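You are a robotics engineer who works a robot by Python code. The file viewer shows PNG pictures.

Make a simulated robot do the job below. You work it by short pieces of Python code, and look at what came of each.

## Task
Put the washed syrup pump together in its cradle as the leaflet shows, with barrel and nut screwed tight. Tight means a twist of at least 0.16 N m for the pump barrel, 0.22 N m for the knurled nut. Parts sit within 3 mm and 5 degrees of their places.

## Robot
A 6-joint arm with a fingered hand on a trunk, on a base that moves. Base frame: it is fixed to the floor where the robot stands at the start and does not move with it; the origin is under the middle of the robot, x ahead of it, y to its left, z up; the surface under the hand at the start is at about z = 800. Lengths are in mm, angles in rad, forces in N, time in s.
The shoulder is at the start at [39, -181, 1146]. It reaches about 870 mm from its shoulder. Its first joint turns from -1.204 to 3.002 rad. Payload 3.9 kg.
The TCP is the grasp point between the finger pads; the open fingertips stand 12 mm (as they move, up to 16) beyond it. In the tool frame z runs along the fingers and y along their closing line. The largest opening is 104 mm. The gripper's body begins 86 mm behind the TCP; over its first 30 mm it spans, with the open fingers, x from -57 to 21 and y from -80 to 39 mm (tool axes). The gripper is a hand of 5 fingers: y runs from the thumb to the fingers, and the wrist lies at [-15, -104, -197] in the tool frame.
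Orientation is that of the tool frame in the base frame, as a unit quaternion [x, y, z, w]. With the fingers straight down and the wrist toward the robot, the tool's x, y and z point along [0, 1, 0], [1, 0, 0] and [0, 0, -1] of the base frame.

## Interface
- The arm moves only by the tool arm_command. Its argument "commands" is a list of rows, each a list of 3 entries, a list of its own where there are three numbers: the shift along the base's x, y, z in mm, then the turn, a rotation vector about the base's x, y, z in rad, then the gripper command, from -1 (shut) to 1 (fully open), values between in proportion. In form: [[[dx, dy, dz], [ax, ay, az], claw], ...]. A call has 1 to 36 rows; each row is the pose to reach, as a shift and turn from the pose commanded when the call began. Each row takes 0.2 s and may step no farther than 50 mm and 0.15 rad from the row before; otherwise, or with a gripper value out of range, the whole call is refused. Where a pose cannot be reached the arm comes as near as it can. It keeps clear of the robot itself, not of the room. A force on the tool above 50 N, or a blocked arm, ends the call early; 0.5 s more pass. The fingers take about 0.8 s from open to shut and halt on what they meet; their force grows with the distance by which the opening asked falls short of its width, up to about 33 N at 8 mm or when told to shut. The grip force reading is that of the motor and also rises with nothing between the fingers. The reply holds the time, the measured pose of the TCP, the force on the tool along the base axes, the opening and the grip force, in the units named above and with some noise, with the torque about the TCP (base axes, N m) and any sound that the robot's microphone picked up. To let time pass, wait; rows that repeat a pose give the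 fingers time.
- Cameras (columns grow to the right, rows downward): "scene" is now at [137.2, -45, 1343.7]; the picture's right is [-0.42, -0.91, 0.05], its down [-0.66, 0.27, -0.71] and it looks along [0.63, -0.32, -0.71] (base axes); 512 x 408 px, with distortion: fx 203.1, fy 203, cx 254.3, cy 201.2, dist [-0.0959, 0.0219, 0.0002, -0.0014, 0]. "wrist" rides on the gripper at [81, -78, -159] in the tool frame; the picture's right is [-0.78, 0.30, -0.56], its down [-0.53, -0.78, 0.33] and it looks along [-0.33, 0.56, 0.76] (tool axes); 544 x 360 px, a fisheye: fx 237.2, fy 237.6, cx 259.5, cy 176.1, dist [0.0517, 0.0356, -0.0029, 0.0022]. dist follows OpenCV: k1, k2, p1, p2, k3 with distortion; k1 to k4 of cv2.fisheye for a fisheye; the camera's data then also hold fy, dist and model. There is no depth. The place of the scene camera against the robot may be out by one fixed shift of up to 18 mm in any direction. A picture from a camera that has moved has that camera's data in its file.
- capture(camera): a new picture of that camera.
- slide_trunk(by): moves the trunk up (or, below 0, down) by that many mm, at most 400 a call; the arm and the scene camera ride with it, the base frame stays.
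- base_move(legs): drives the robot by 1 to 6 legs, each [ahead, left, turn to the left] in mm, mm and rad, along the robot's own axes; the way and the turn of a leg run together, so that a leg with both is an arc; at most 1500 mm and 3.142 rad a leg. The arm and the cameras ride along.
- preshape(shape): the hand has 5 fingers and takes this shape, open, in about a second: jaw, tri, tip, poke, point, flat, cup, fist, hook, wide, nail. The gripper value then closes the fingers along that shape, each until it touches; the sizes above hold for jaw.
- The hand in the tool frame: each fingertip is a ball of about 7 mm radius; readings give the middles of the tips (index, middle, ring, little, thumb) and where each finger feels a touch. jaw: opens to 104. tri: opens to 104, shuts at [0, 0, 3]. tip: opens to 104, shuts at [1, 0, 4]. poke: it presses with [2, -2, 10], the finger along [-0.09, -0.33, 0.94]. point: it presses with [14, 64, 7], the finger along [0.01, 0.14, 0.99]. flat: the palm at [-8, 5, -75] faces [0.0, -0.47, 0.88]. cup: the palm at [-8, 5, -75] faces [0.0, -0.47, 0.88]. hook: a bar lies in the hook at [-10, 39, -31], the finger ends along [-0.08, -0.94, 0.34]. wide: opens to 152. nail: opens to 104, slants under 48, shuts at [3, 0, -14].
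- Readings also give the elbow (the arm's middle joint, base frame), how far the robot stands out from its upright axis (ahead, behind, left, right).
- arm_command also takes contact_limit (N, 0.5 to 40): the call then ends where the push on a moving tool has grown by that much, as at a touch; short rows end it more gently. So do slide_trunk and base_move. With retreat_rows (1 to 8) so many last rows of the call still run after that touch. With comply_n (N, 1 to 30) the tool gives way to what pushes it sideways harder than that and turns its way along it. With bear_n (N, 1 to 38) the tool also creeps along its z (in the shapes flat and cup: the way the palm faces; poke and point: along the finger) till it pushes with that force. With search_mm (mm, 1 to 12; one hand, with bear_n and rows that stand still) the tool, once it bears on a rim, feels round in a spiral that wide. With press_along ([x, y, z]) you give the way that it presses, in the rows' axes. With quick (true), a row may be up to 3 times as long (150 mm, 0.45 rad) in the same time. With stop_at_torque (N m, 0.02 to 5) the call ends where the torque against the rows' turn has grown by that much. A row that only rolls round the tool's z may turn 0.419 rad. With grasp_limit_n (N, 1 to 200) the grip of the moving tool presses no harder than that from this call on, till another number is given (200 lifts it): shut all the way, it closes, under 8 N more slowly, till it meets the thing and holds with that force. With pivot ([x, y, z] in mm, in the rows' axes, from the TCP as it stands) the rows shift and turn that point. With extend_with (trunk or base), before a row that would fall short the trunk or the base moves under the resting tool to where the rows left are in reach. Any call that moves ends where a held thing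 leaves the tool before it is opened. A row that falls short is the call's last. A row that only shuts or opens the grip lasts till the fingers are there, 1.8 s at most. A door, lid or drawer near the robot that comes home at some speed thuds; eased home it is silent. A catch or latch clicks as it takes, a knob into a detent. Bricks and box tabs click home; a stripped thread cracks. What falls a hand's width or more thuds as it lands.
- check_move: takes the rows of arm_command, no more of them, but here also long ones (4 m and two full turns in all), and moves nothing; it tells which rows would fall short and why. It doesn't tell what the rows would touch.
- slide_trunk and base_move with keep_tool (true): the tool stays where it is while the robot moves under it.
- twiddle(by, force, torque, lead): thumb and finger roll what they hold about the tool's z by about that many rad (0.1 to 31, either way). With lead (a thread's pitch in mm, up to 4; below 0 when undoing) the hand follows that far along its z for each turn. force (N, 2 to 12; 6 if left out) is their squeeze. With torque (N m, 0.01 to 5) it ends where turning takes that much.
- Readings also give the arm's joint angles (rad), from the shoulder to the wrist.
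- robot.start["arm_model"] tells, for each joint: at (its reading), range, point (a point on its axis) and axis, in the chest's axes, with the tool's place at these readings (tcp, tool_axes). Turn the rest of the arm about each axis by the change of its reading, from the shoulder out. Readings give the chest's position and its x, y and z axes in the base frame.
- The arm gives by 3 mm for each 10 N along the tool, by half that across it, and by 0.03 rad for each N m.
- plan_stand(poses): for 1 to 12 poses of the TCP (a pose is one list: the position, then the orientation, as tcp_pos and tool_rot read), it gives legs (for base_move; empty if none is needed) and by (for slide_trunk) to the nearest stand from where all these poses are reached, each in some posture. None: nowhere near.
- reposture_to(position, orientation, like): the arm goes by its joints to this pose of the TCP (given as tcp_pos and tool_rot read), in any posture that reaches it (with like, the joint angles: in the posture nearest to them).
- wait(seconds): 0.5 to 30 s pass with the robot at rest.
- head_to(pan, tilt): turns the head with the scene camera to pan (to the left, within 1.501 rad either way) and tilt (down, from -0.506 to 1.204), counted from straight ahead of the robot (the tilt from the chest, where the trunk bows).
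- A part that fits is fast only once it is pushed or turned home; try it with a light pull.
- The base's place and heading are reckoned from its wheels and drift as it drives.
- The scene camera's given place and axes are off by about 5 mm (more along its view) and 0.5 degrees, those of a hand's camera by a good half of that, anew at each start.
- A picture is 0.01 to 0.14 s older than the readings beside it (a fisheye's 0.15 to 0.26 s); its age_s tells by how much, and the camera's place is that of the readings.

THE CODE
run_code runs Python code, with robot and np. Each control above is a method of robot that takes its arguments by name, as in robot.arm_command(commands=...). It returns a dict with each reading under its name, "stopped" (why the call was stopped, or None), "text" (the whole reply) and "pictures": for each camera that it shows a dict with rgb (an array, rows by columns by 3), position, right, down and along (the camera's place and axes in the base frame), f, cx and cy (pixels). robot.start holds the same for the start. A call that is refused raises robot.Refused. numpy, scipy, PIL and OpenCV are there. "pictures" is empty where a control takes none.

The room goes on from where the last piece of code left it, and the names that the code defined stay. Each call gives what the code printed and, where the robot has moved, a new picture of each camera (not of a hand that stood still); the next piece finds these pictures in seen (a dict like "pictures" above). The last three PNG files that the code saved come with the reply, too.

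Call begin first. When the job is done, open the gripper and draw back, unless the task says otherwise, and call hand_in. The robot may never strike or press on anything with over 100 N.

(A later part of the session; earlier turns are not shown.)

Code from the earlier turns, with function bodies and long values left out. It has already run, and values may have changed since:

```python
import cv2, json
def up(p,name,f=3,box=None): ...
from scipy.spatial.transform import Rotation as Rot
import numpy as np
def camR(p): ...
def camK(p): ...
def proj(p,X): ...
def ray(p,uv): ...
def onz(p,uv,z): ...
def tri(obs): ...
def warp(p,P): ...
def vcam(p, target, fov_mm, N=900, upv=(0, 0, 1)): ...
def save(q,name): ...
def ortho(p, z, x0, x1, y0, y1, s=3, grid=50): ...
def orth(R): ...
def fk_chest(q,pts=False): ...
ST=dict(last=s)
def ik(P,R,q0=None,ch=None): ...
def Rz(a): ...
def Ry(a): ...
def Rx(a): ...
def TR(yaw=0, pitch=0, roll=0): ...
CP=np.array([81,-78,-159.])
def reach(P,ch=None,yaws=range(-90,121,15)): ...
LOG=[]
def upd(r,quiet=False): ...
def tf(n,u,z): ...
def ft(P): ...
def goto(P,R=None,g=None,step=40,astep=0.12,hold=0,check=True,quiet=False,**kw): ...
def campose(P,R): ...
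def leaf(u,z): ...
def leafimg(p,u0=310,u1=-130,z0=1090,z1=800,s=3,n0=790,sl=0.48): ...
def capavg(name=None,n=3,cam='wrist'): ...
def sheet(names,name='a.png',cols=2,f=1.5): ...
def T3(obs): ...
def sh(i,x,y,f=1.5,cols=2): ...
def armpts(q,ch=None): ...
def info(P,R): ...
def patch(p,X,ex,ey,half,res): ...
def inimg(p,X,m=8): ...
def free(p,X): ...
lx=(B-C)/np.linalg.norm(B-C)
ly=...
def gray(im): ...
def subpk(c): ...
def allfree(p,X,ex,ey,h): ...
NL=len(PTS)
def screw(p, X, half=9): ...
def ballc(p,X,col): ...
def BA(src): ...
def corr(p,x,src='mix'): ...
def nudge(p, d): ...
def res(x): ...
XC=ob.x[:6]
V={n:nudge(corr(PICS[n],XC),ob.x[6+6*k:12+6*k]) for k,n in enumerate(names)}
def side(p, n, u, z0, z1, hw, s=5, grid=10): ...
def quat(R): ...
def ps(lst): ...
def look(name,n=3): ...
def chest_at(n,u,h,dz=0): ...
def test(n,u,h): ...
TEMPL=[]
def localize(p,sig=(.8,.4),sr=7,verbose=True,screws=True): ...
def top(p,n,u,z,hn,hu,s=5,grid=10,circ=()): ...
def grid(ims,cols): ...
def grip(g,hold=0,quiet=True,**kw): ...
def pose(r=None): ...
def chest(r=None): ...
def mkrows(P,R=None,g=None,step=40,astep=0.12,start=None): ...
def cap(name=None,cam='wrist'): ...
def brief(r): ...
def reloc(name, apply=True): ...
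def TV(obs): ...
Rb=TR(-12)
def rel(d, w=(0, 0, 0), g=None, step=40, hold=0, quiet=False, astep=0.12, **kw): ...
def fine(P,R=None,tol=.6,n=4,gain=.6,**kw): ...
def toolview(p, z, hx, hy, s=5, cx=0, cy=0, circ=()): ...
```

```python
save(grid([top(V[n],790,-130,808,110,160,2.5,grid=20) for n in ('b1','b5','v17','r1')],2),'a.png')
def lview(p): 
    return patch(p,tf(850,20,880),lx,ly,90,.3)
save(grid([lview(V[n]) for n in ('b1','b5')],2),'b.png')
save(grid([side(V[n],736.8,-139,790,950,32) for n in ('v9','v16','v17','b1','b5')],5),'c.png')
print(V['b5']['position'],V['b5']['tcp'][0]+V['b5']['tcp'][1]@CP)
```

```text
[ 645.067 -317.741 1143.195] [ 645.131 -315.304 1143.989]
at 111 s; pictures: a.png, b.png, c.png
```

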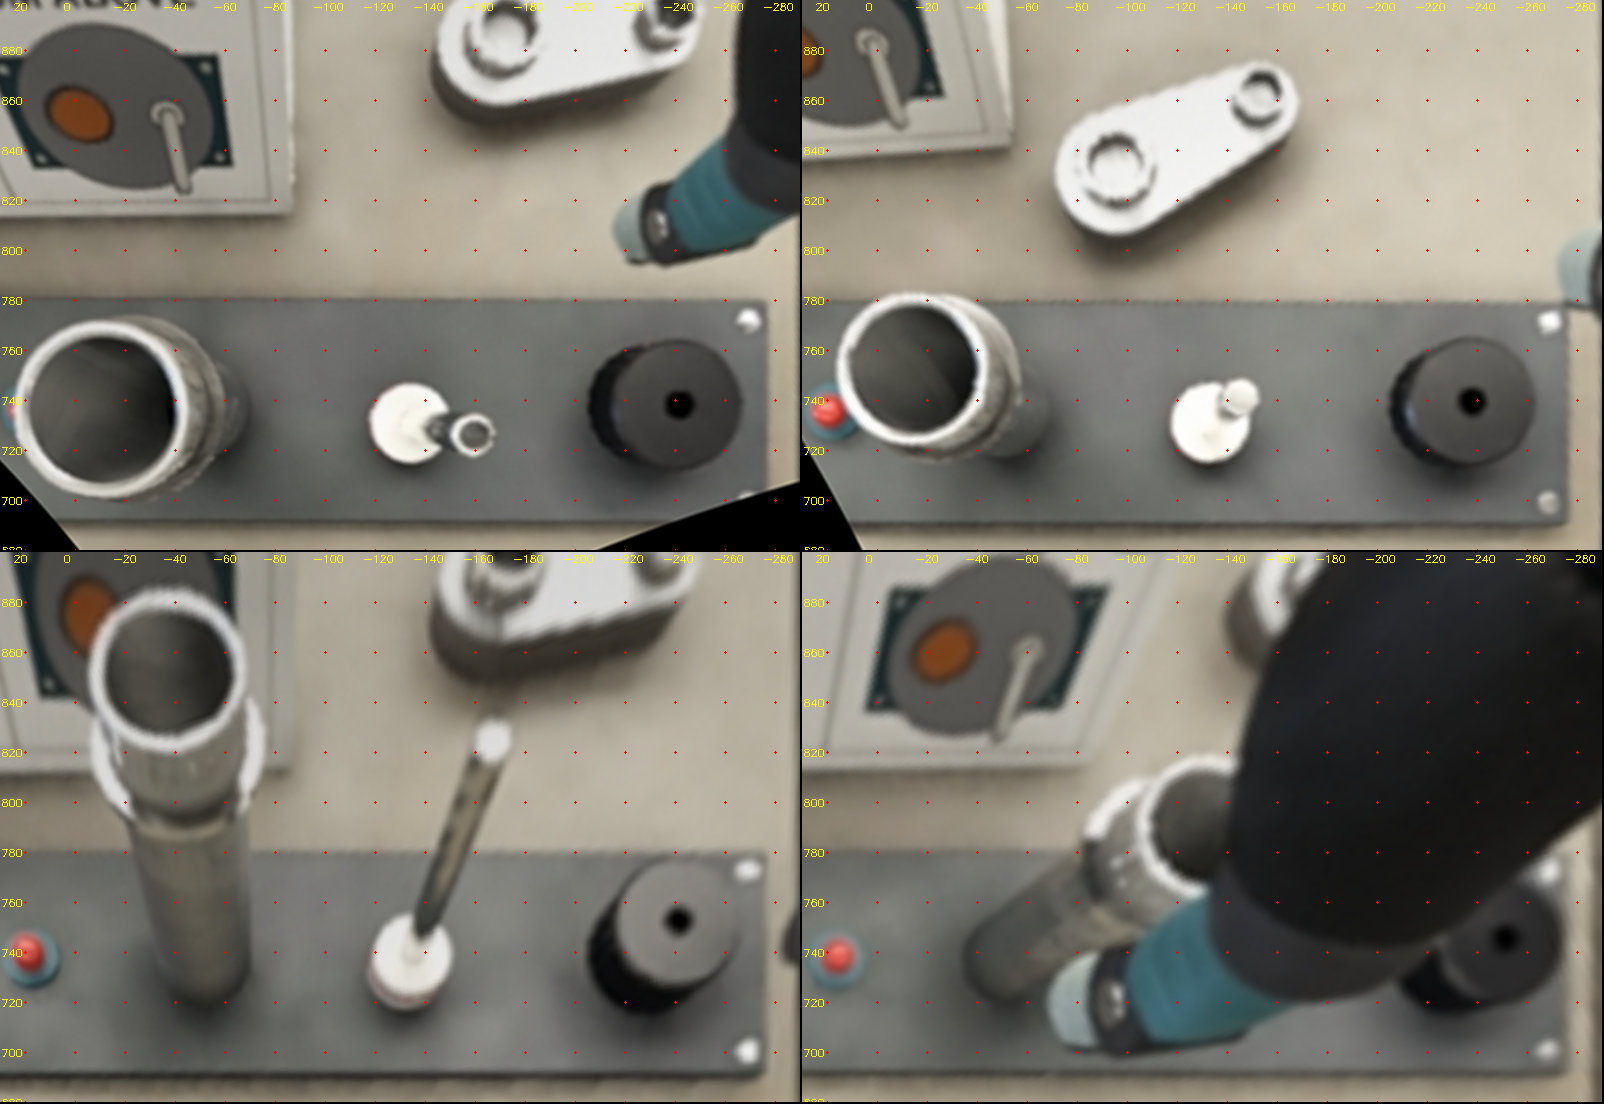

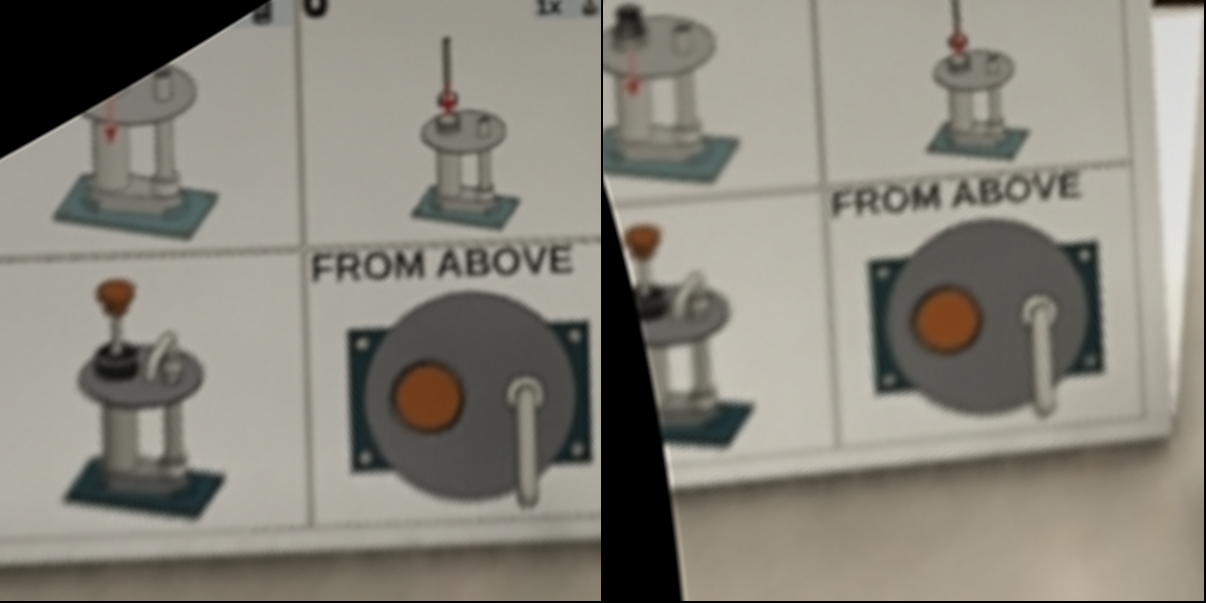

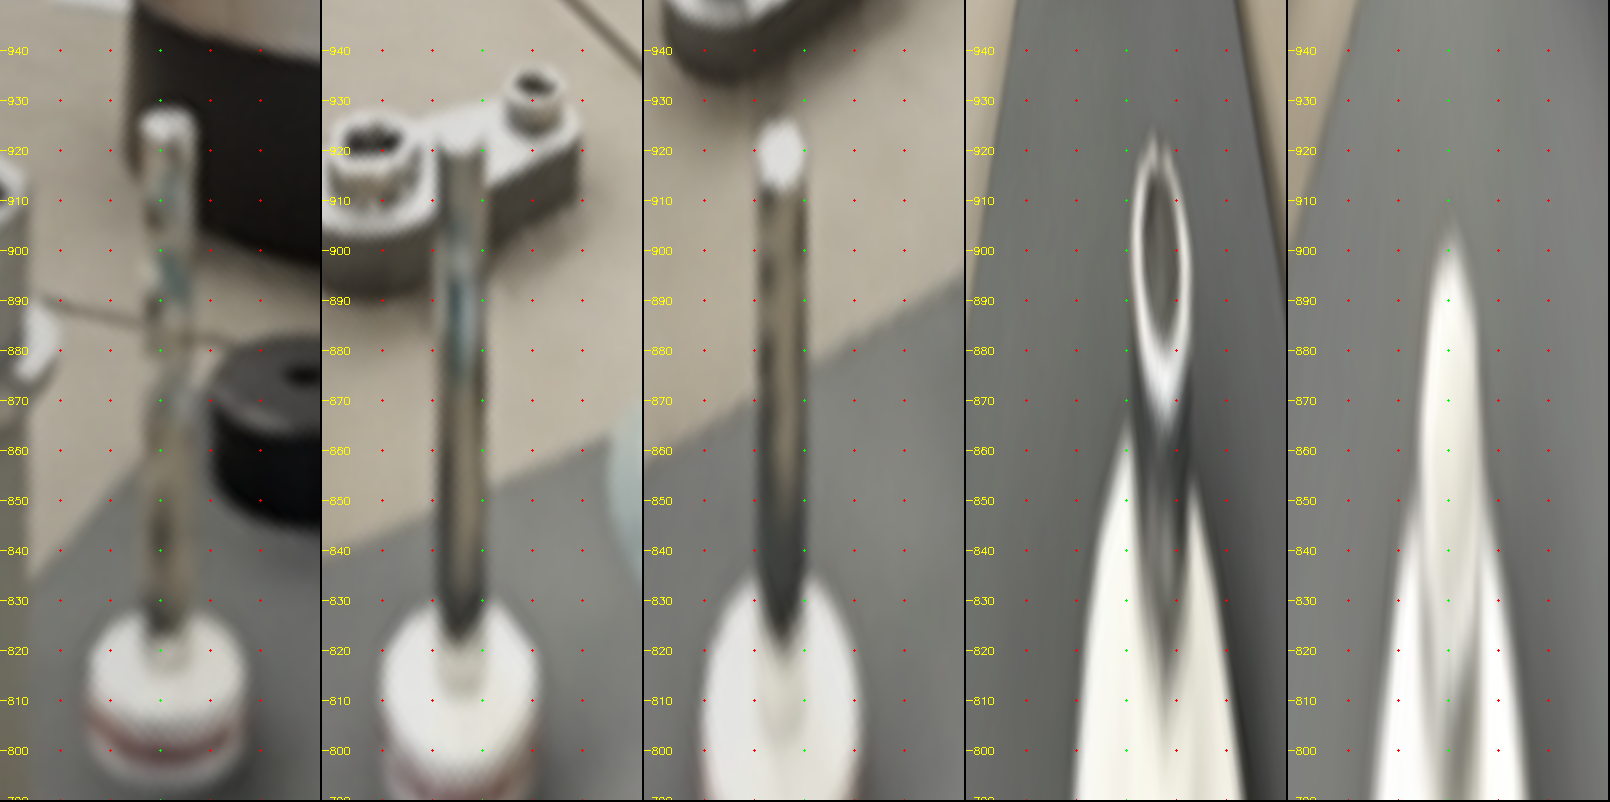

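```python
upd(robot.preshape(shape='tri'),True); ST['g']=1
r=upd(robot.slide_trunk(by=-55))
Rb=TR(9)
r=goto(tf(844,-132,930),Rb,g=.15,hold=1)
r=goto(tf(844,-132,865),Rb,step=15,hold=1)
look('b6')
save(top(V['b6'],845,-120,822,55,75,circ=[(826,-96.4,24),(853,-150.6,16)]),'a.png')
up(cap(None,'scene'),'b.png',6,(240,110,400,260))
```

```text
t 113.4 nuz [ 789.5 -200.1  938.5] ypr [-25.1   4.9  -0.1] F [-0.9 -0.3 -0.1] T [-0.02 -0.01  0.  ] gap 102.4 gf 0.0 | stopped: None | 
t 115.9 nuz [ 844.3 -131.6  928.2] ypr [ 8.8  0.3 -0. ] F [0.9 0.2 0.4] T [-0.    0.01 -0.02] gap 59.9 gf 0.1 | stopped: None | joints allow a turn about the tool's z of: [2.094, -0.524]
t 117.5 nuz [ 844.3 -131.   863.5] ypr [9.4 0.3 0.2] F [-0.2  0.2  0.1] T [-0.01  0.01  0.01] gap 60.2 gf 0.0 | stopped: None | joints allow a turn about the tool's z of: [1.92, -0.524]
at 118 s; pictures: scene, wrist, a.png, b.png
```

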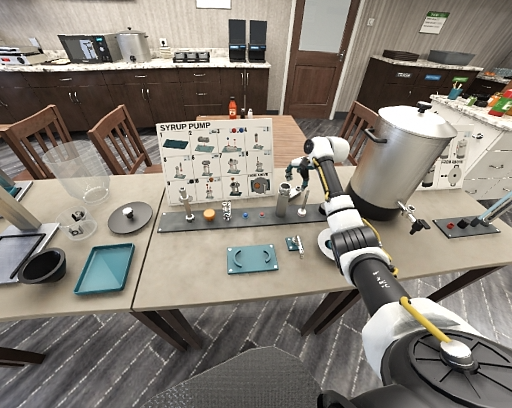

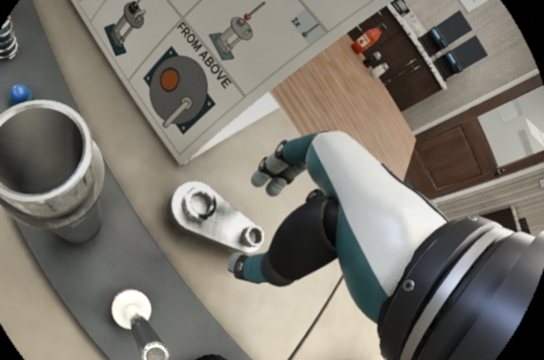

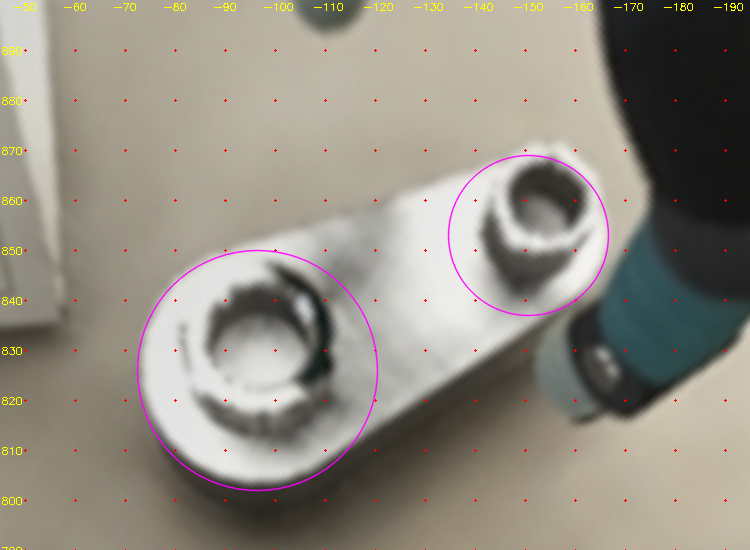

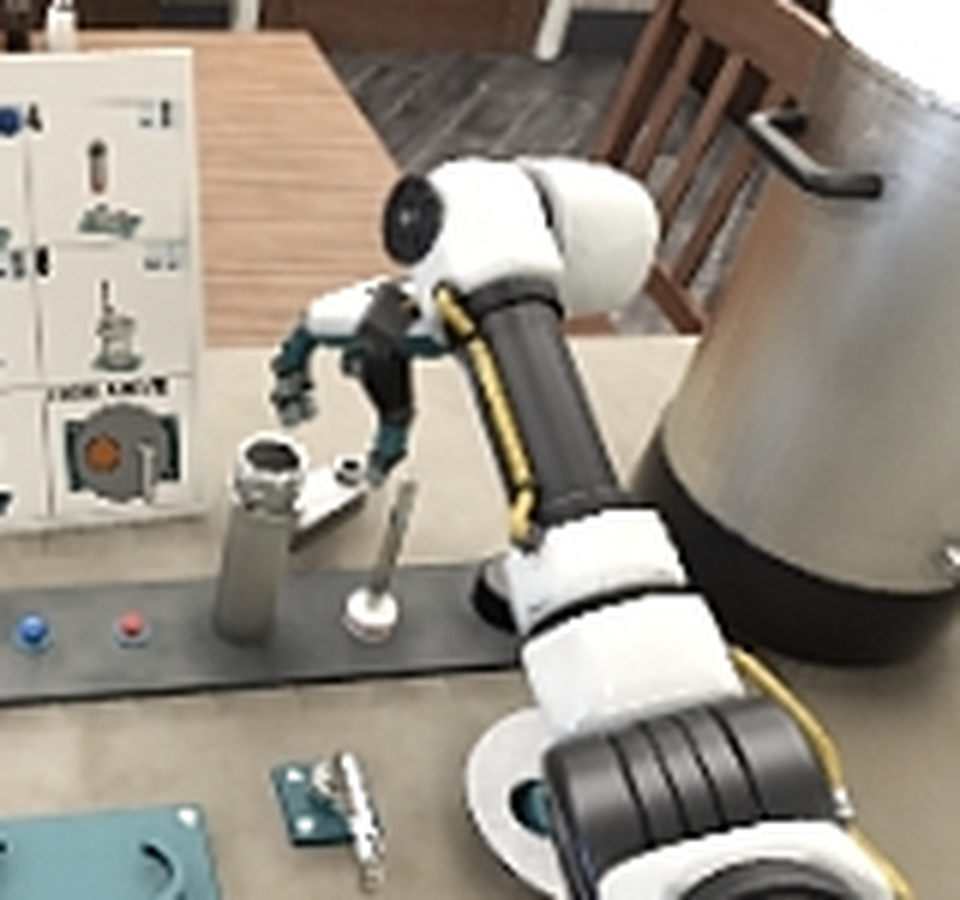

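```python
r=rel((0,0,-44),step=8,contact_limit=4)
if not r['stopped']:
    r=grip(-1,hold=1,quiet=False,grasp_limit_n=14)
    r=goto(tf(858,-205,pose()[0][2]),TR(-12),step=6,astep=.04,contact_limit=10,hold=1)
    r=grip(.2,quiet=False)
    r=rel((0,0,45),step=15,hold=1)
    look('b7')
    save(top(V['b7'],858,-190,822,55,75),'a.png')
```

```text
t 120.2 nuz [ 844.2 -132.1  820.7] ypr [9.3 0.2 0.1] F [ 0.   0.3 -0.2] T [-0.01  0.01  0.01] gap 60.2 gf 0.0 | stopped: None | joints allow a turn about the tool's z of: [1.92, -0.349]
t 122.3 nuz [ 844.2 -132.3  820.5] ypr [9.3 0.1 0.2] F [ 0.7 -1.1 -0.7] T [ 0.03 -0.02  0.01] gap 31.6 gf 14.1 | stopped: None | mean force: [0.26, -0.23, -0.16] ; touch: [[9.1, 20.0, 3.5], [-8.2, 17.0, 3.8], -, -, [0.8, -19.4, 3.3]] ; joints allow a turn about the tool's z of: [1.92, -0.349]
t 125.7 nuz [ 858.3 -205.4  821.5] ypr [-12.1  -0.2  -0. ] F [-1.5  0.8  2.3] T [ 0.03 -0.04  0.04] gap 31.4 gf 13.4 | stopped: None | touch: [[10.0, 19.0, 3.8], [-7.5, 17.2, 4.6], -, -, [1.4, -19.9, 2.9]] ; joints allow a turn about the tool's z of: [1.396, -0.349]
t 127.2 nuz [ 857.4 -205.8  819.8] ypr [-12.3  -0.2  -0.1] F [-1.   0.4  0.3] T [-0.03  0.01  0.  ] gap 63.5 gf 0.0 | stopped: None | mean force: [0.08, 0.51, 0.89] ; joints allow a turn about the tool's z of: [1.396, -0.349]
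t 128.2 nuz [ 858.  -205.9  866.9] ypr [-12.3  -0.2  -0.3] F [ 0.3 -0.3  0.3] T [ 0.    0.05 -0.01] gap 63.5 gf 0.1 | stopped: None | joints allow a turn about the tool's z of: [1.396, -0.524]
at 129 s; pictures: scene, wrist, a.png
```

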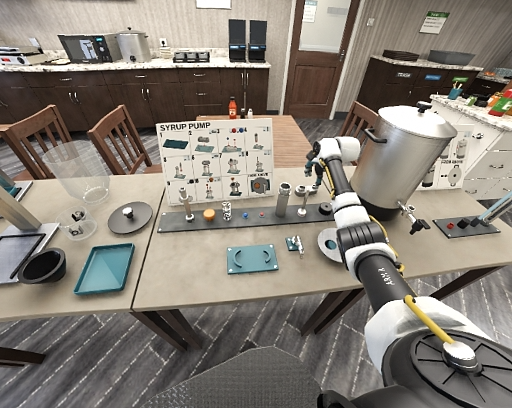

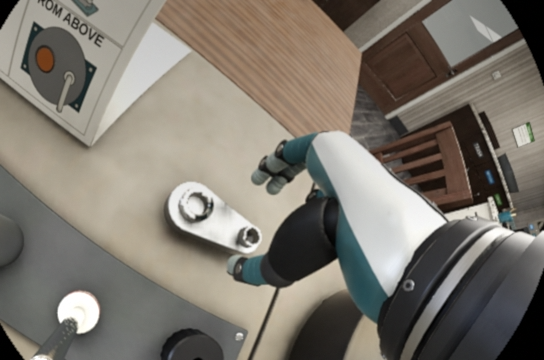

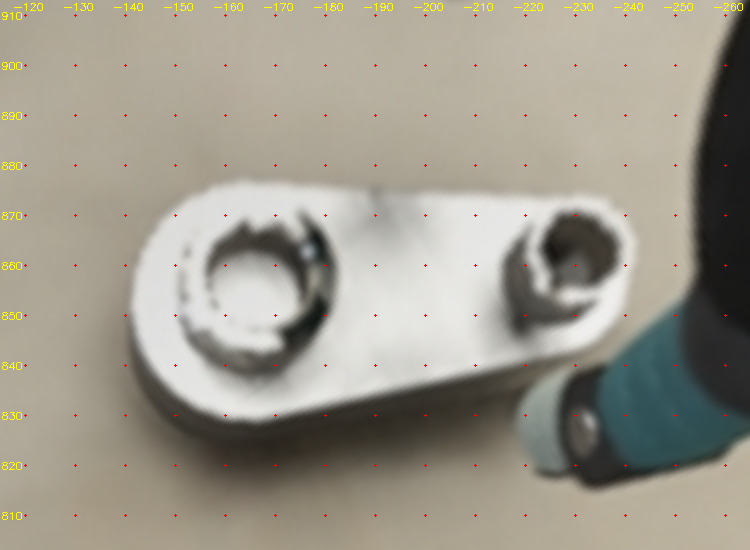

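```python
Rb=TR(-12.2)
r=goto(tf(855,-188,845),Rb,hold=1)
r=rel(ft(tf(855,-188,814)-pose()[0]),step=8,contact_limit=4)
r=grip(-1,hold=2,quiet=False,grasp_limit_n=20)
look('c0')
r=rel((0,0,10),step=4,hold=2)
look('c1')
for k in (2,3):
    r=upd(robot.wait(seconds=6)); look(f'c{k}')
def crop(p,box=(185,160,300,265),f=4): 
    return cv2.resize(np.asarray(p['rgb'])[box[1]:box[3],box[0]:box[2]],None,fx=f,fy=f,interpolation=cv2.INTER_CUBIC)
def shift(a,b,box=(200,180,255,235)):
    t=gray(np.asarray(a['rgb']))[box[1]:box[3],box[0]:box[2]]; im=gray(np.asarray(b['rgb']))[box[1]-8:box[3]+8,box[0]-8:box[2]+8]
    d,mx=subpk(cv2.matchTemplate(im,t,cv2.TM_CCOEFF_NORMED)); return (None if d is None else d.round(2)),round(mx,2)
print([shift(V['c1'],V[f'c{k}']) for k in range(4)])
save(grid([crop(V[f'c{k}']) for k in range(4)],2),'a.png')
```

```text
t 129.7 nuz [ 855.4 -187.7  844. ] ypr [-12.3  -0.2  -0.1] F [0.  0.  0.5] T [0.01 0.03 0.01] gap 63.5 gf 0.0 | stopped: None | joints allow a turn about the tool's z of: [1.396, -0.524]
t 131.3 nuz [ 855.4 -188.1  814.8] ypr [-12.3  -0.2  -0.1] F [-0.4 -0.3  0.5] T [-0.03  0.    0.02] gap 63.5 gf 0.0 | stopped: None | joints allow a turn about the tool's z of: [1.396, -0.524]
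t 133.5 nuz [ 855.5 -188.   814.8] ypr [-12.3  -0.2  -0.1] F [ 0.8 -0.6 -0.7] T [0.04 0.01 0.  ] gap 34.6 gf 20.6 | stopped: None | mean force: [0.62, 0.03, -0.13] ; touch: [[9.0, 20.9, 4.1], [-8.5, 18.5, 3.4], -, -, [0.2, -21.8, 3.3]] ; joints allow a turn about the tool's z of: [1.396, -0.524]
t 135.4 nuz [ 854.7 -186.6  824.6] ypr [-12.3  -0.2  -0.1] F [ 0.4  0.  -4.3] T [-0.03  0.01 -0.01] gap 33.6 gf 20.0 | stopped: None | mean force: [-0.32, 0.07, -4.19] ; touch: [[8.7, 21.3, 4.2], [-9.1, 17.1, 3.6], -, -, [-0.1, -21.1, 3.7]] ; joints allow a turn about the tool's z of: [1.396, -0.524]
t 141.9 nuz [ 854.7 -186.5  824.4] ypr [-12.3  -0.2  -0.1] F [-0.3  0.2 -5. ] T [-0.01  0.01  0.03] gap 32.7 gf 20.6 | stopped: None | mean force: [0.06, -0.05, -3.98] ; touch: [[10.0, 20.5, 3.8], [-8.0, 19.3, 3.9], -, -, [0.5, -21.4, 3.2]]
t 148.4 nuz [ 854.7 -186.5  824.4] ypr [-12.3  -0.2  -0.1] F [-0.8  0.7 -5.3] T [-0.    0.01  0.03] gap 32.2 gf 19.9 | stopped: None | mean force: [0.03, 0.04, -4.17] ; touch: [[9.2, 20.6, 3.8], [-7.4, 18.5, 2.4], -, -, [0.5, -23.1, 2.4]]
[(array([ 0.85, -0.94]), 0.97), (array([-0.01, -0.  ]), 1.0), (array([-0.01, -1.09]), 0.96), (array([-1.25,  0.15]), 0.98)]
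at 149 s; pictures: scene, wrist, a.png
```

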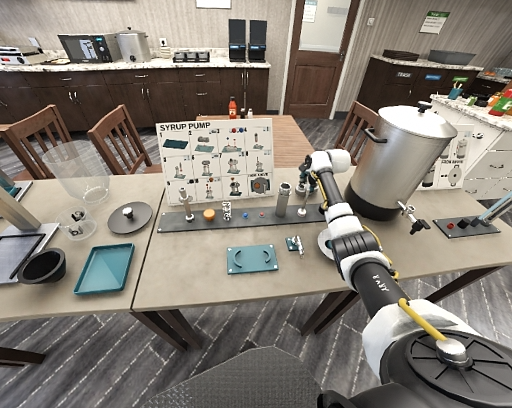

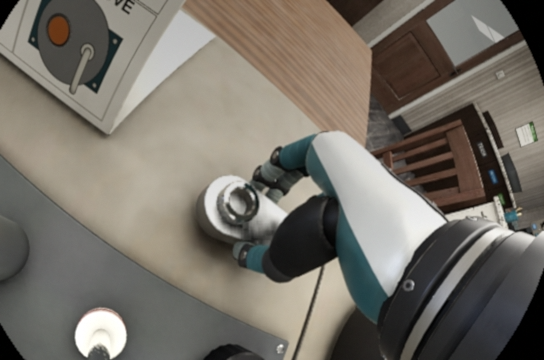

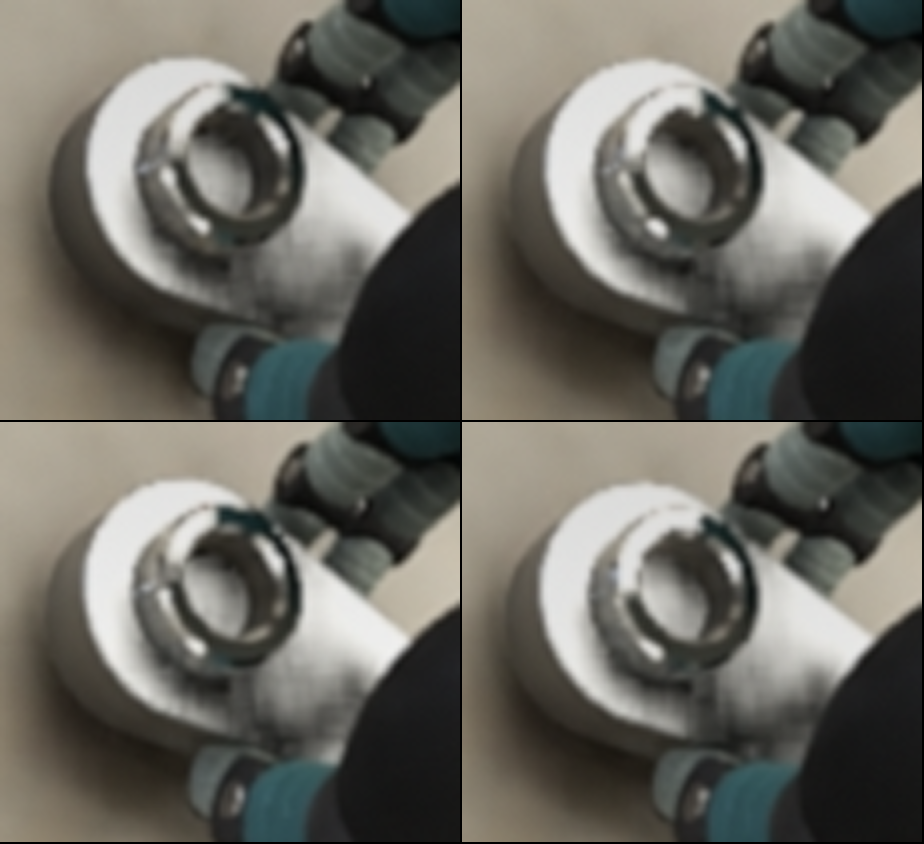

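```python
r=upd(robot.base_move(legs=[[-12,6,0]])); print(r['fingertips']); look('c4')
print(shift(V['c1'],V['c4']))
if not r['stopped']:
    r=upd(robot.slide_trunk(by=8)); print(r['fingertips']); look('c5'); print(shift(V['c1'],V['c5']))
    r=rel((0,0,-8),step=4,hold=1)
    save(grid([crop(V[f'c{k}']) for k in (1,3,4,5)],2),'a.png')
```

```text
t 150.4 nuz [ 841.5 -185.8  822.9] ypr [-12.3  -0.2  -0.3] F [ 0.2 -0.2 -4.1] T [-0.02 -0.03 -0.01] gap 32.0 gf 19.8 | stopped: None | touch: [[10.1, 20.7, 4.8], [-7.6, 18.1, 2.7], -, -, [0.8, -23.0, 2.7]]
[[9.7, 25.6, 4.2], [-7.5, 23.4, 2.5], [-24.9, -4.4, -64.8], [-37.3, -5.4, -70.3], [0.3, -26.5, 3.3]]
(array([-1.61, -0.75]), 0.97)
t 151.7 nuz [ 840.8 -186.4  831.3] ypr [-12.3  -0.1  -0.2] F [-0.8  0.3 -3.5] T [-0.03 -0.02 -0.02] gap 32.0 gf 19.9 | stopped: None | touch: [[10.4, 21.2, 4.6], [-8.6, 17.9, 4.0], -, -, [0.5, -21.8, 3.7]]
[[10.4, 25.4, 4.6], [-8.5, 23.2, 3.4], [-24.9, -4.4, -64.8], [-37.3, -5.4, -70.3], [1.2, -27.2, 3.5]]
(array([-1.18, -1.22]), 0.98)
t 153.4 nuz [ 840.6 -185.6  824.1] ypr [-12.1  -0.2  -0.1] F [-0.6  0.2 -4.2] T [0.01 0.   0.01] gap 32.1 gf 19.8 | stopped: None | touch: [[9.5, 21.1, 5.4], [-8.2, 18.1, 4.4], -, -, [3.4, -21.9, 2.8]] ; joints allow a turn about the tool's z of: [1.396, -0.524]
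at 153 s; pictures: scene, wrist, a.png
```

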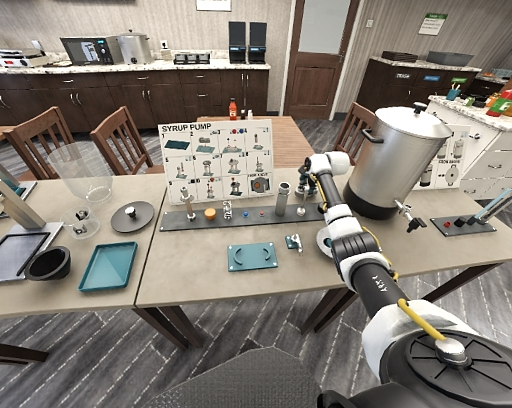

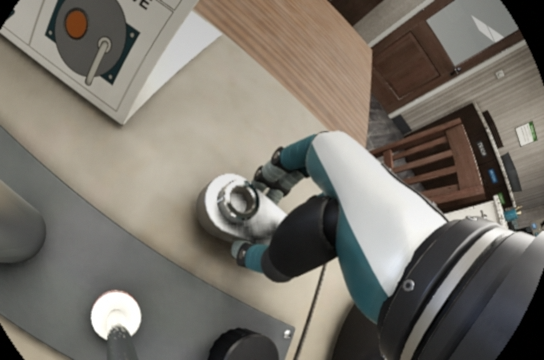

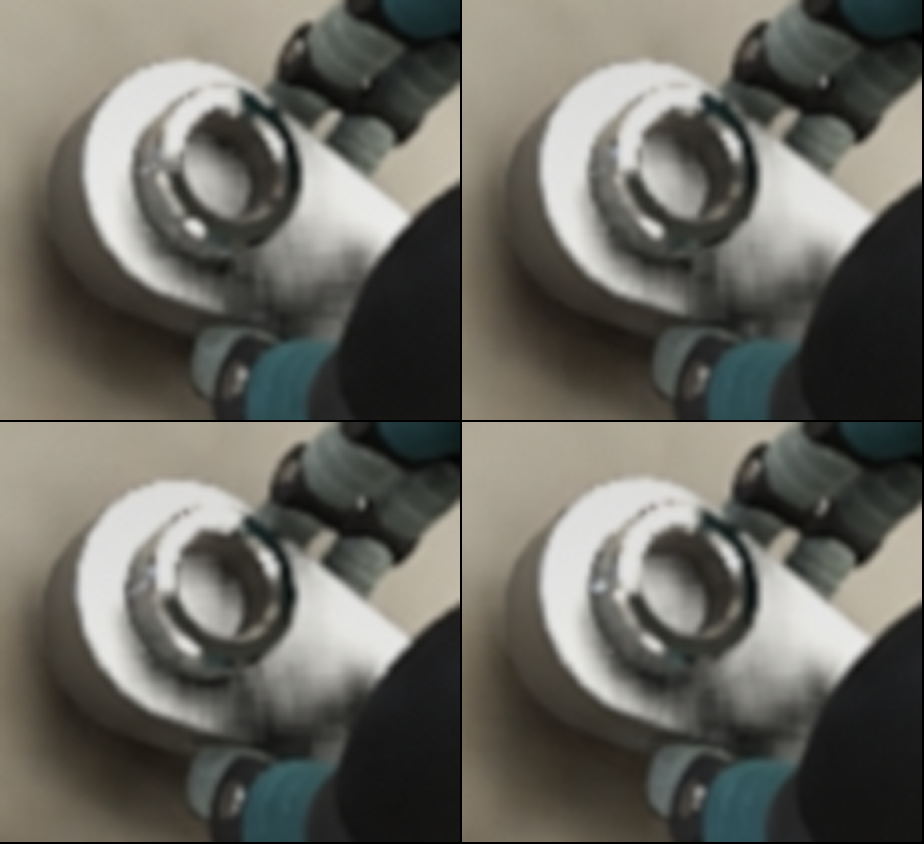

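```python
def tips(): 
    r=ST['last']; f=np.array(r['fingertips']); print('   tips',f[0],f[1],f[4],'gap',r['finger_gap'],'gf',r['gripper_force'])
tips()
for k in range(3):
    rows=[[[0,0,z],[0,0,0],-1.] for z in (10,20,20,10,0,0)]
    r=upd(robot.arm_command(commands=rows)); tips()
    if r['stopped']: break
    look('c6',1); print(shift(V['c1'],V['c6']))
save(grid([crop(V[f'c{k}']) for k in (1,6)],2),'a.png')
```

```text
tips [ 8.1 25.6  5. ] [-8.5 23.2  3.4] [  1.2 -27.2   3.5] gap 32.1 gf 19.8
t 154.9 nuz [ 841.2 -186.6  823.2] ypr [-12.1  -0.2  -0.1] F [-0.5  0.4 -3.6] T [ 0.04 -0.04 -0.03] gap 31.9 gf 19.3 | stopped: None | touch: [[9.6, 21.0, 5.3], [-7.7, 18.3, 3.7], -, -, [0.9, -22.2, 2.9]] ; joints allow a turn about the tool's z of: [1.396, -0.524]
   tips [ 8.9 24.8  5.1] [-8.5 23.2  3.4] [  1.2 -27.2   3.5] gap 31.9 gf 19.3
(array([-0.97, -1.55]), 0.98)
t 156.9 nuz [ 840.4 -186.4  824.7] ypr [-12.1  -0.2  -0.1] F [ 0.   0.  -4.2] T [-0.04  0.01 -0.01] gap 32.1 gf 19.7 | stopped: None | touch: [[10.3, 21.1, 4.2], [-7.3, 17.5, 3.7], -, -, [1.3, -23.2, 3.1]] ; joints allow a turn about the tool's z of: [1.396, -0.524]
   tips [ 8.9 24.9  4.8] [-8.5 23.2  3.4] [  0.2 -26.6   3.2] gap 32.1 gf 19.7
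(array([-0.75, -0.98]), 0.98)
t 158.8 nuz [ 840.1 -187.   824.7] ypr [-12.1  -0.2  -0.1] F [-0.2 -0.2 -3.5] T [-0.01 -0.01 -0.02] gap 32.0 gf 19.7 | stopped: None | touch: [[10.2, 20.8, 4.7], [-8.1, 18.9, 4.3], -, -, [0.1, -22.0, 3.3]] ; joints allow a turn about the tool's z of: [1.396, -0.524]
   tips [ 8.9 24.9  4.8] [-8.5 23.2  3.4] [  0.2 -26.6   3.2] gap 32.0 gf 19.7
(array([-0.81, -1.  ]), 0.99)
at 159 s; pictures: scene, wrist, a.png
```

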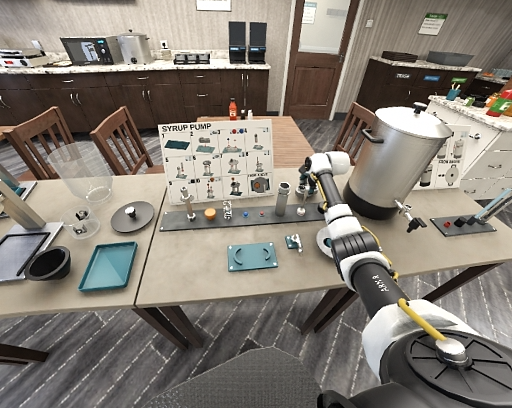

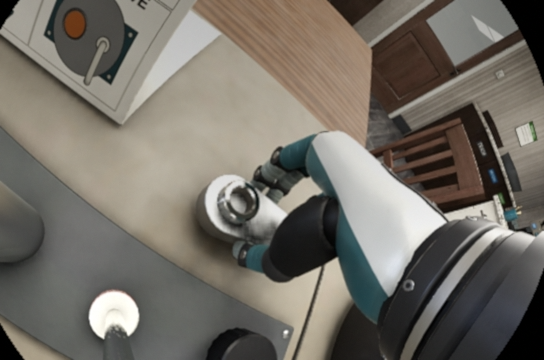

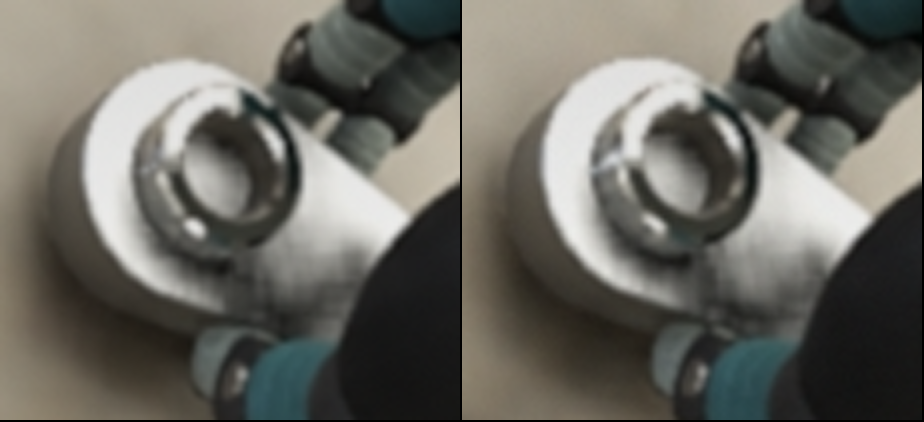

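```python
def pathrows(wps,step=20,astep=.06,g=None,ease=True):
    P0,R0_=pose(); rows=[]; Pa,Ra=P0,R0_; g=ST['g'] if g is None else g
    for P,R in wps:
        R=Ra if R is None else R; P=np.asarray(P,float); w=Rot.from_matrix(R@Ra.T).as_rotvec()
        n=int(max(1,np.ceil(np.linalg.norm(P-Pa)/step),np.ceil(np.linalg.norm(w)/astep)))
        for k in range(1,n+1):
            Pk=Pa+(P-Pa)*k/n; Rk=Rot.from_rotvec(w*k/n).as_matrix()@Ra
            rows.append(np.r_[ST['oR'].T@(Pk-P0),ST['oR'].T@Rot.from_matrix(Rk@R0_.T).as_rotvec()])
        Pa,Ra=P,R
    rows=np.array(rows)
    if ease:
        e=np.vstack([np.zeros((2,6)),rows,rows[-1:],rows[-1:]]); rows=(e[:-2]+e[1:-1]+e[2:])/3
    return [[r[:3].tolist(),r[3:].tolist(),float(g)] for r in rows]
def chk(wps,step=50):
    return robot.check_move(commands=pathrows(wps,step,.15,ease=False))['text'].split('\n')[0]
Rc=TR(-17.5)
A=[(tf(835,-212,875),Rb),(tf(680,-212,880),Rb)]
print(chk(A))
print(chk(A+[(tf(645,-190,910),Rc),(tf(640,-10,910),Rc),(tf(645,20,816),Rc)]))
print(chk(A+[(tf(645,-190,910),Rc),(tf(640,-10,910),Rc),(tf(567,72,860),Rc),(tf(567,72,823),Rc)]))
print(ST['last']['robot x, y, heading'],ST['last']['trunk travel left (down, up)'])
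```

```text
would fall short: row 6 (row 6: the arm can't take that pose from this posture; short by 22.0 mm and 0.0 rad; the last pose is in reach with the trunk moved by 50.0 mm; with extend_with the robot looks for a place from which the rows are in reach)
would fall short: row 6, 7, 8, 9, 10 (row 6: the arm can't take that pose from this posture; short by 22.0 mm and 0.0 rad; another posture of the arm reaches the last pose; with extend_with the robot looks for a place from which the rows are in reach)
would fall short: row 6, 7, 8, 9, 10, 15, 16 (row 6: the arm can't take that pose from this posture; short by 22.0 mm and 0.0 rad; no clear posture reaches the last pose from here; it does with the base 71.0 mm ahead and 71.0 to the left; it does with the tool turned by [-0.227, -0.122, 0.0] rad about the base axes; with extend_with the robot looks for a place from which the rows are in reach)
[138.0, 101.1, -0.005] [-284.0, 173.0]
at 159 s; pictures: scene, wrist
```

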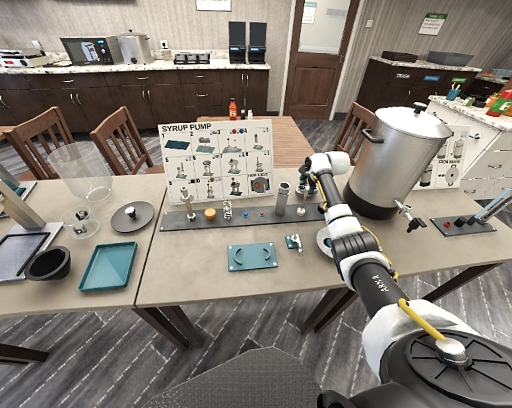

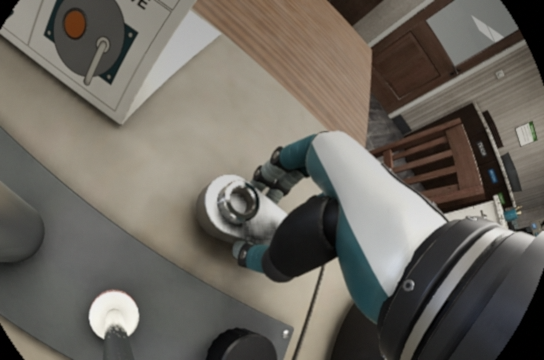

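```python
def run(wps,step=20,astep=.06,g=None,quiet=False,**kw):
    rows=pathrows(wps,step,astep,g)
    c=chk(wps)
    if 'would fall short' in c: print('NOT MOVED',c); return None
    off=np.zeros(3); offR=np.eye(3); r=None
    for i in range(0,len(rows),36):
        part=rows[i:i+36]
        pr=[[(np.array(a)-off).tolist(),Rot.from_matrix(Rot.from_rotvec(b).as_matrix()@offR.T).as_rotvec().tolist(),gg] for a,b,gg in part]
        r=upd(robot.arm_command(commands=pr,**kw),quiet); ST['g']=part[-1][2]
        off=np.array(part[-1][0]); offR=Rot.from_rotvec(part[-1][1]).as_matrix()
        if r['stopped']: break
    return r
r=run([(tf(845,-200,850),Rb),(tf(868,-226,860),Rb)],step=10)
if r and not r['stopped']:
    d=tf(-66,18,0)
    r=upd(robot.base_move(legs=[[d[0],d[1],0]],contact_limit=15)); tips(); look('c7',1); print(shift(V['c1'],V['c7']))
    A=[(tf(800,-210,875),Rb),(tf(680,-205,880),Rb)]
    print(chk(A))
    print(chk(A+[(tf(645,-180,910),Rc),(tf(640,-10,910),Rc),(tf(567,72,860),Rc),(tf(567,72,823),Rc)]))
```

```text
t 162.1 nuz [ 868.6 -226.2  860. ] ypr [-12.1   0.1  -0.2] F [ 0.3 -0.  -5. ] T [-0.03  0.01  0.01] gap 32.0 gf 20.0 | stopped: None | touch: [[10.0, 21.1, 3.1], [-7.6, 18.8, 4.0], -, -, [1.5, -22.0, 3.1]] ; joints allow a turn about the tool's z of: [1.047, -0.175]
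t 164.4 nuz [ 803.1 -207.1  859.1] ypr [-12.1   0.1  -0.2] F [-0.1 -1.  -3.4] T [0.02 0.04 0.01] gap 32.0 gf 19.9 | stopped: None | touch: [[10.0, 20.6, 3.7], [-8.3, 18.9, 4.7], -, -, [1.8, -22.1, 2.6]]
   tips [ 8.9 24.9  4.8] [-8.5 23.2  3.4] [  0.2 -26.6   3.2] gap 32.0 gf 19.9
(array([-0.81, -1.1 ]), 0.97)
every row is in reach
every row is in reach
at 165 s; pictures: scene, wrist
```

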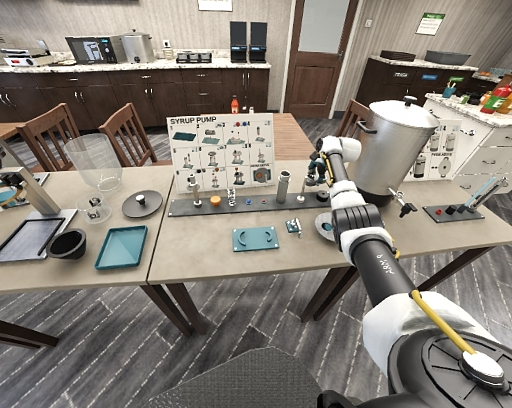

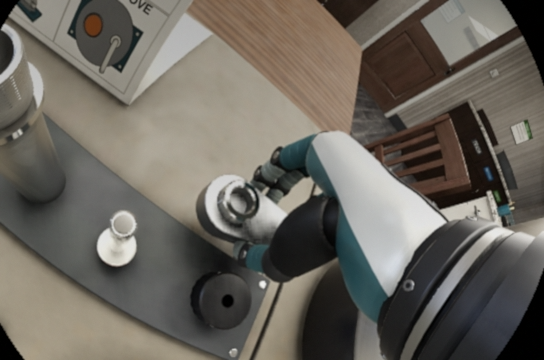

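```python
r=run([(tf(795,-210,875),Rb),(tf(680,-207,880),Rb),(tf(645,-180,910),Rc),(tf(638,-20,910),Rc),(tf(600,45,875),Rc),(tf(567,74,850),Rc)],step=16)
tips(); look('c8'); print(shift(V['c1'],V['c8']))
save(top(V['c8'],567,72,809,55,90),'a.png')
```

```text
t 173.2 nuz [569.9  71.7 852.9] ypr [-17.5  -0.2   0.1] F [ 0.2  0.1 -4.1] T [-0.02  0.03 -0.02] gap 32.5 gf 20.2 | stopped: None | touch: [[10.0, 20.7, 4.5], [-8.3, 17.8, 3.6], -, -, [1.9, -21.5, 2.8]] ; joints allow a turn about the tool's z of: [0.175, -1.745]
t 173.6 nuz [567.1  73.4 850.8] ypr [-17.5  -0.2   0.1] F [ 0.2 -0.3 -4.1] T [-0.04 -0.03 -0.03] gap 32.5 gf 20.1 | stopped: None | touch: [[10.2, 21.6, 4.0], [-7.5, 18.7, 3.7], -, -, [1.6, -22.4, 3.1]] ; joints allow a turn about the tool's z of: [0.0, -1.745]
   tips [ 8.9 24.9  4.8] [-8.5 23.2  3.4] [  0.2 -26.6   3.2] gap 32.5 gf 20.1
(array([-1.13, -0.72]), 0.88)
at 174 s; pictures: scene, wrist, a.png
```

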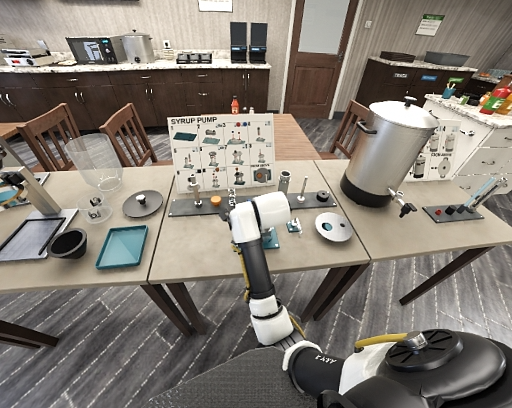

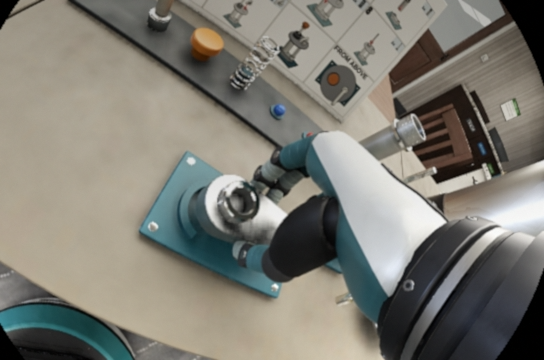

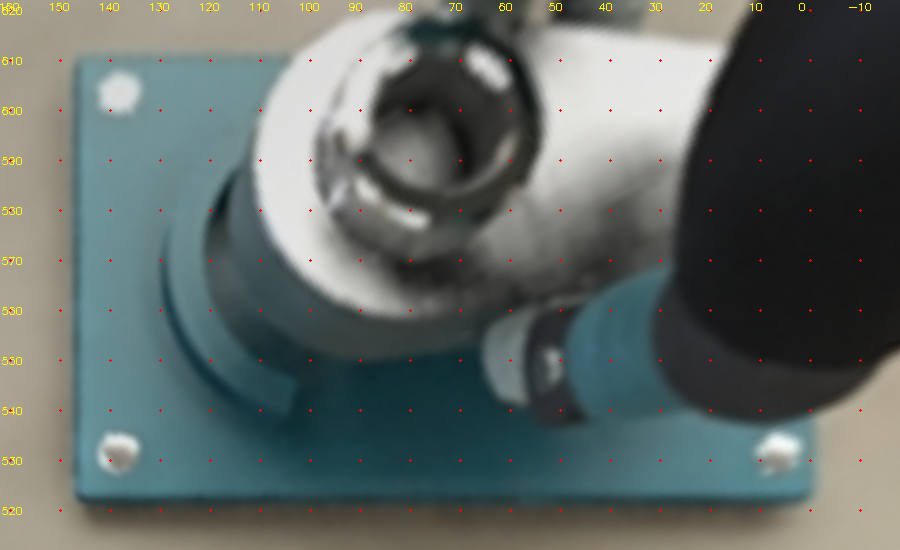

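```python
TEMPL_OLD=TEMPL; NL_OLD=NL; NL=0   # the leaflet has moved: use the screws only for now
q,d=localize(V['c8'],sig=(1.5,.4))
def edgepts(p,z):
    im=toolview(p,z,45,35,s=8,cx=10); return im
save(grid([toolview(V[n],-7,42,35,s=8,cx=12,circ=[(23,0,24),(23,0,14.5)]) for n in ('c0','c8')]+[toolview(V[n],15,42,35,s=8,cx=12,circ=[(23,0,24)]) for n in ('c0','c8')],2),'a.png')
```

```text
loc: leaflet 0 screws 3 shift(n,u,z) [-0.5 -0.1  0. ] rot deg [ 0.01  0.01 -0.03] rms 0.06
at 174 s; pictures: a.png
```

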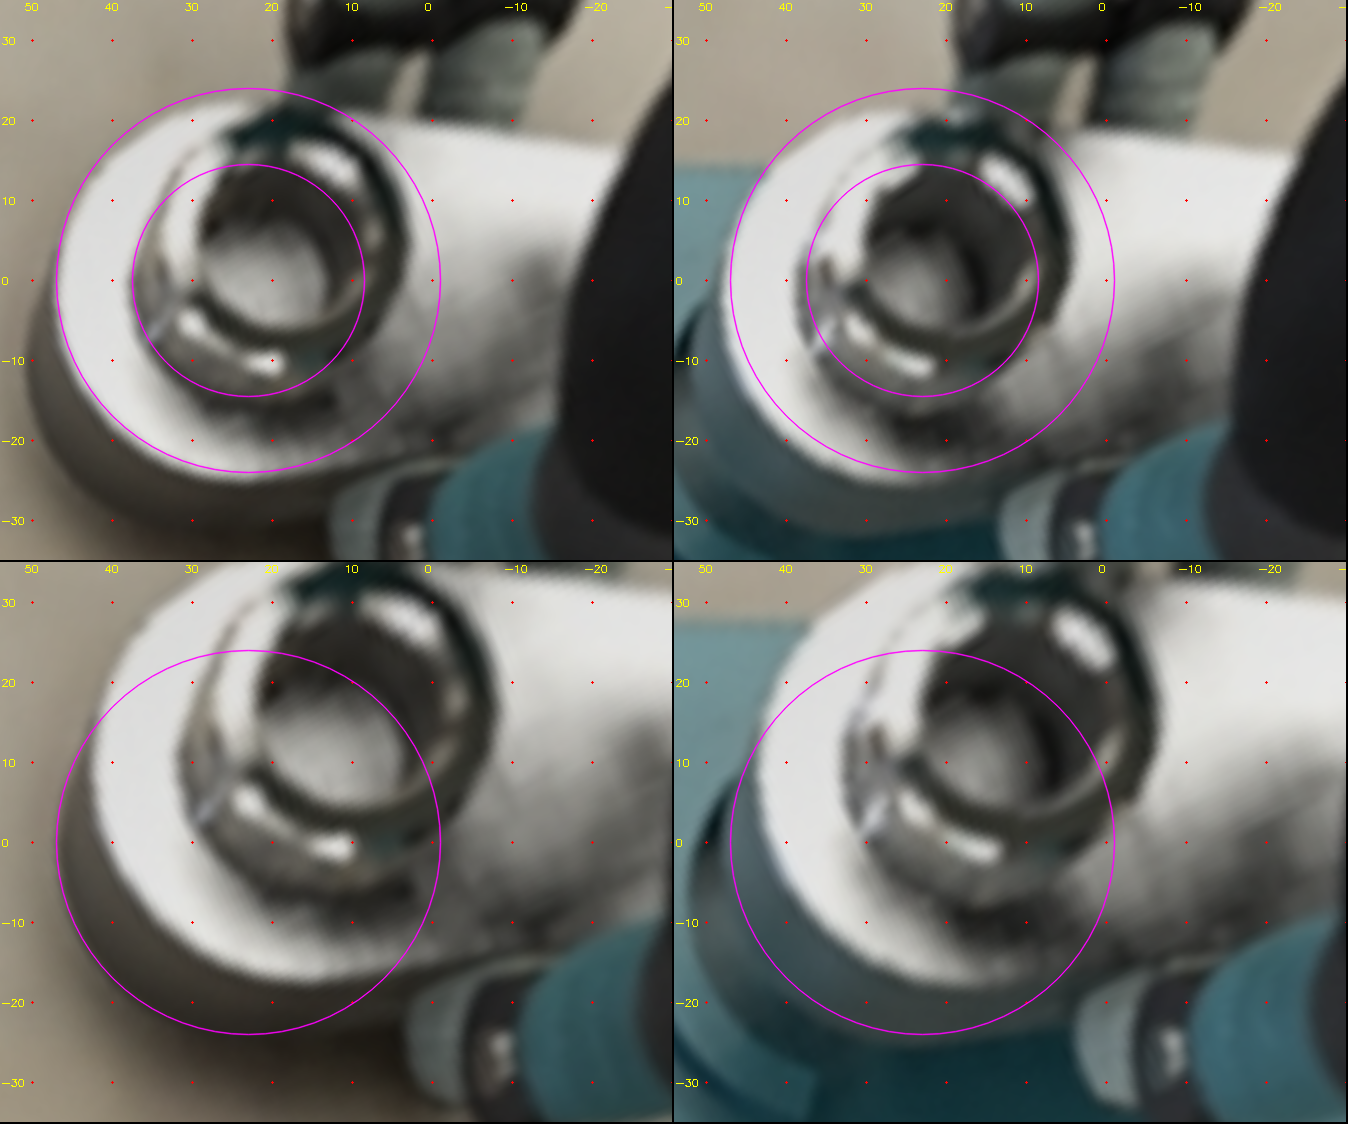

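```python
Rc=TR(-18.7)
r=goto(tf(568.5,73.2,838),Rc,step=6,hold=1)
r=fine(tf(568.5,73.2,837),Rc,n=2)
r=rel((0,0,-17),step=2,contact_limit=4)
look('c9'); print(ST['last']['mean force'])
q,d=localize(V['c9'],sig=(1.5,.4))
save(top(q,567,72,818,55,90),'a.png')
```

```text
t 175.1 nuz [567.7  74.9 837. ] ypr [-18.4   0.1   0.1] F [-0.1 -1.2 -3.8] T [-0.02 -0.01  0.03] gap 32.5 gf 19.2 | stopped: None | touch: [[10.1, 20.9, 4.1], [-8.2, 18.8, 3.4], -, -, [1.1, -22.4, 3.1]] ; joints allow a turn about the tool's z of: [0.0, -1.745]
t 176.0 nuz [566.8  73.  836.3] ypr [-19.1   0.1   0.1] F [ 0.1 -0.3 -4.3] T [-0.03 -0.02  0.02] gap 32.5 gf 20.1 | stopped: None | touch: [[9.9, 20.6, 4.3], [-7.9, 18.2, 4.1], -, -, [0.9, -22.4, 2.7]] ; joints allow a turn about the tool's z of: [0.0, -1.745]
t 178.2 nuz [569.7  73.6 827.7] ypr [-18.8  -0.1  -0.1] F [ 1.   0.8 -2.1] T [-0.04  0.05  0.03] gap 32.4 gf 20.4 | stopped: stopped in row 8: the force on the tool changed by as much as was asked; the commanded pose now lies on the row's line, as far along as the tool got | touch: [[9.4, 20.9, 3.8], [-7.7, 18.2, 4.0], -, -, [1.2, -21.7, 2.7]] ; out of reach, approached as far as the arm can: row 8 (row 8: the arm would meet the robot's body; short by 4.0 mm and 0.0 rad) ; joints allow a turn about the tool's z of: [0.0, -1.92] ; stopped in row 8: the force on the tool changed by as much as was asked; the commanded pose now lies on the row's line, as far along as the tool got
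[1.93, 0.76, -1.72]
loc: leaflet 0 screws 3 shift(n,u,z) [-0.3 -0.7 -0.1] rot deg [-0.03  0.03 -0.01] rms 0.06
at 179 s; pictures: scene, wrist, a.png
```

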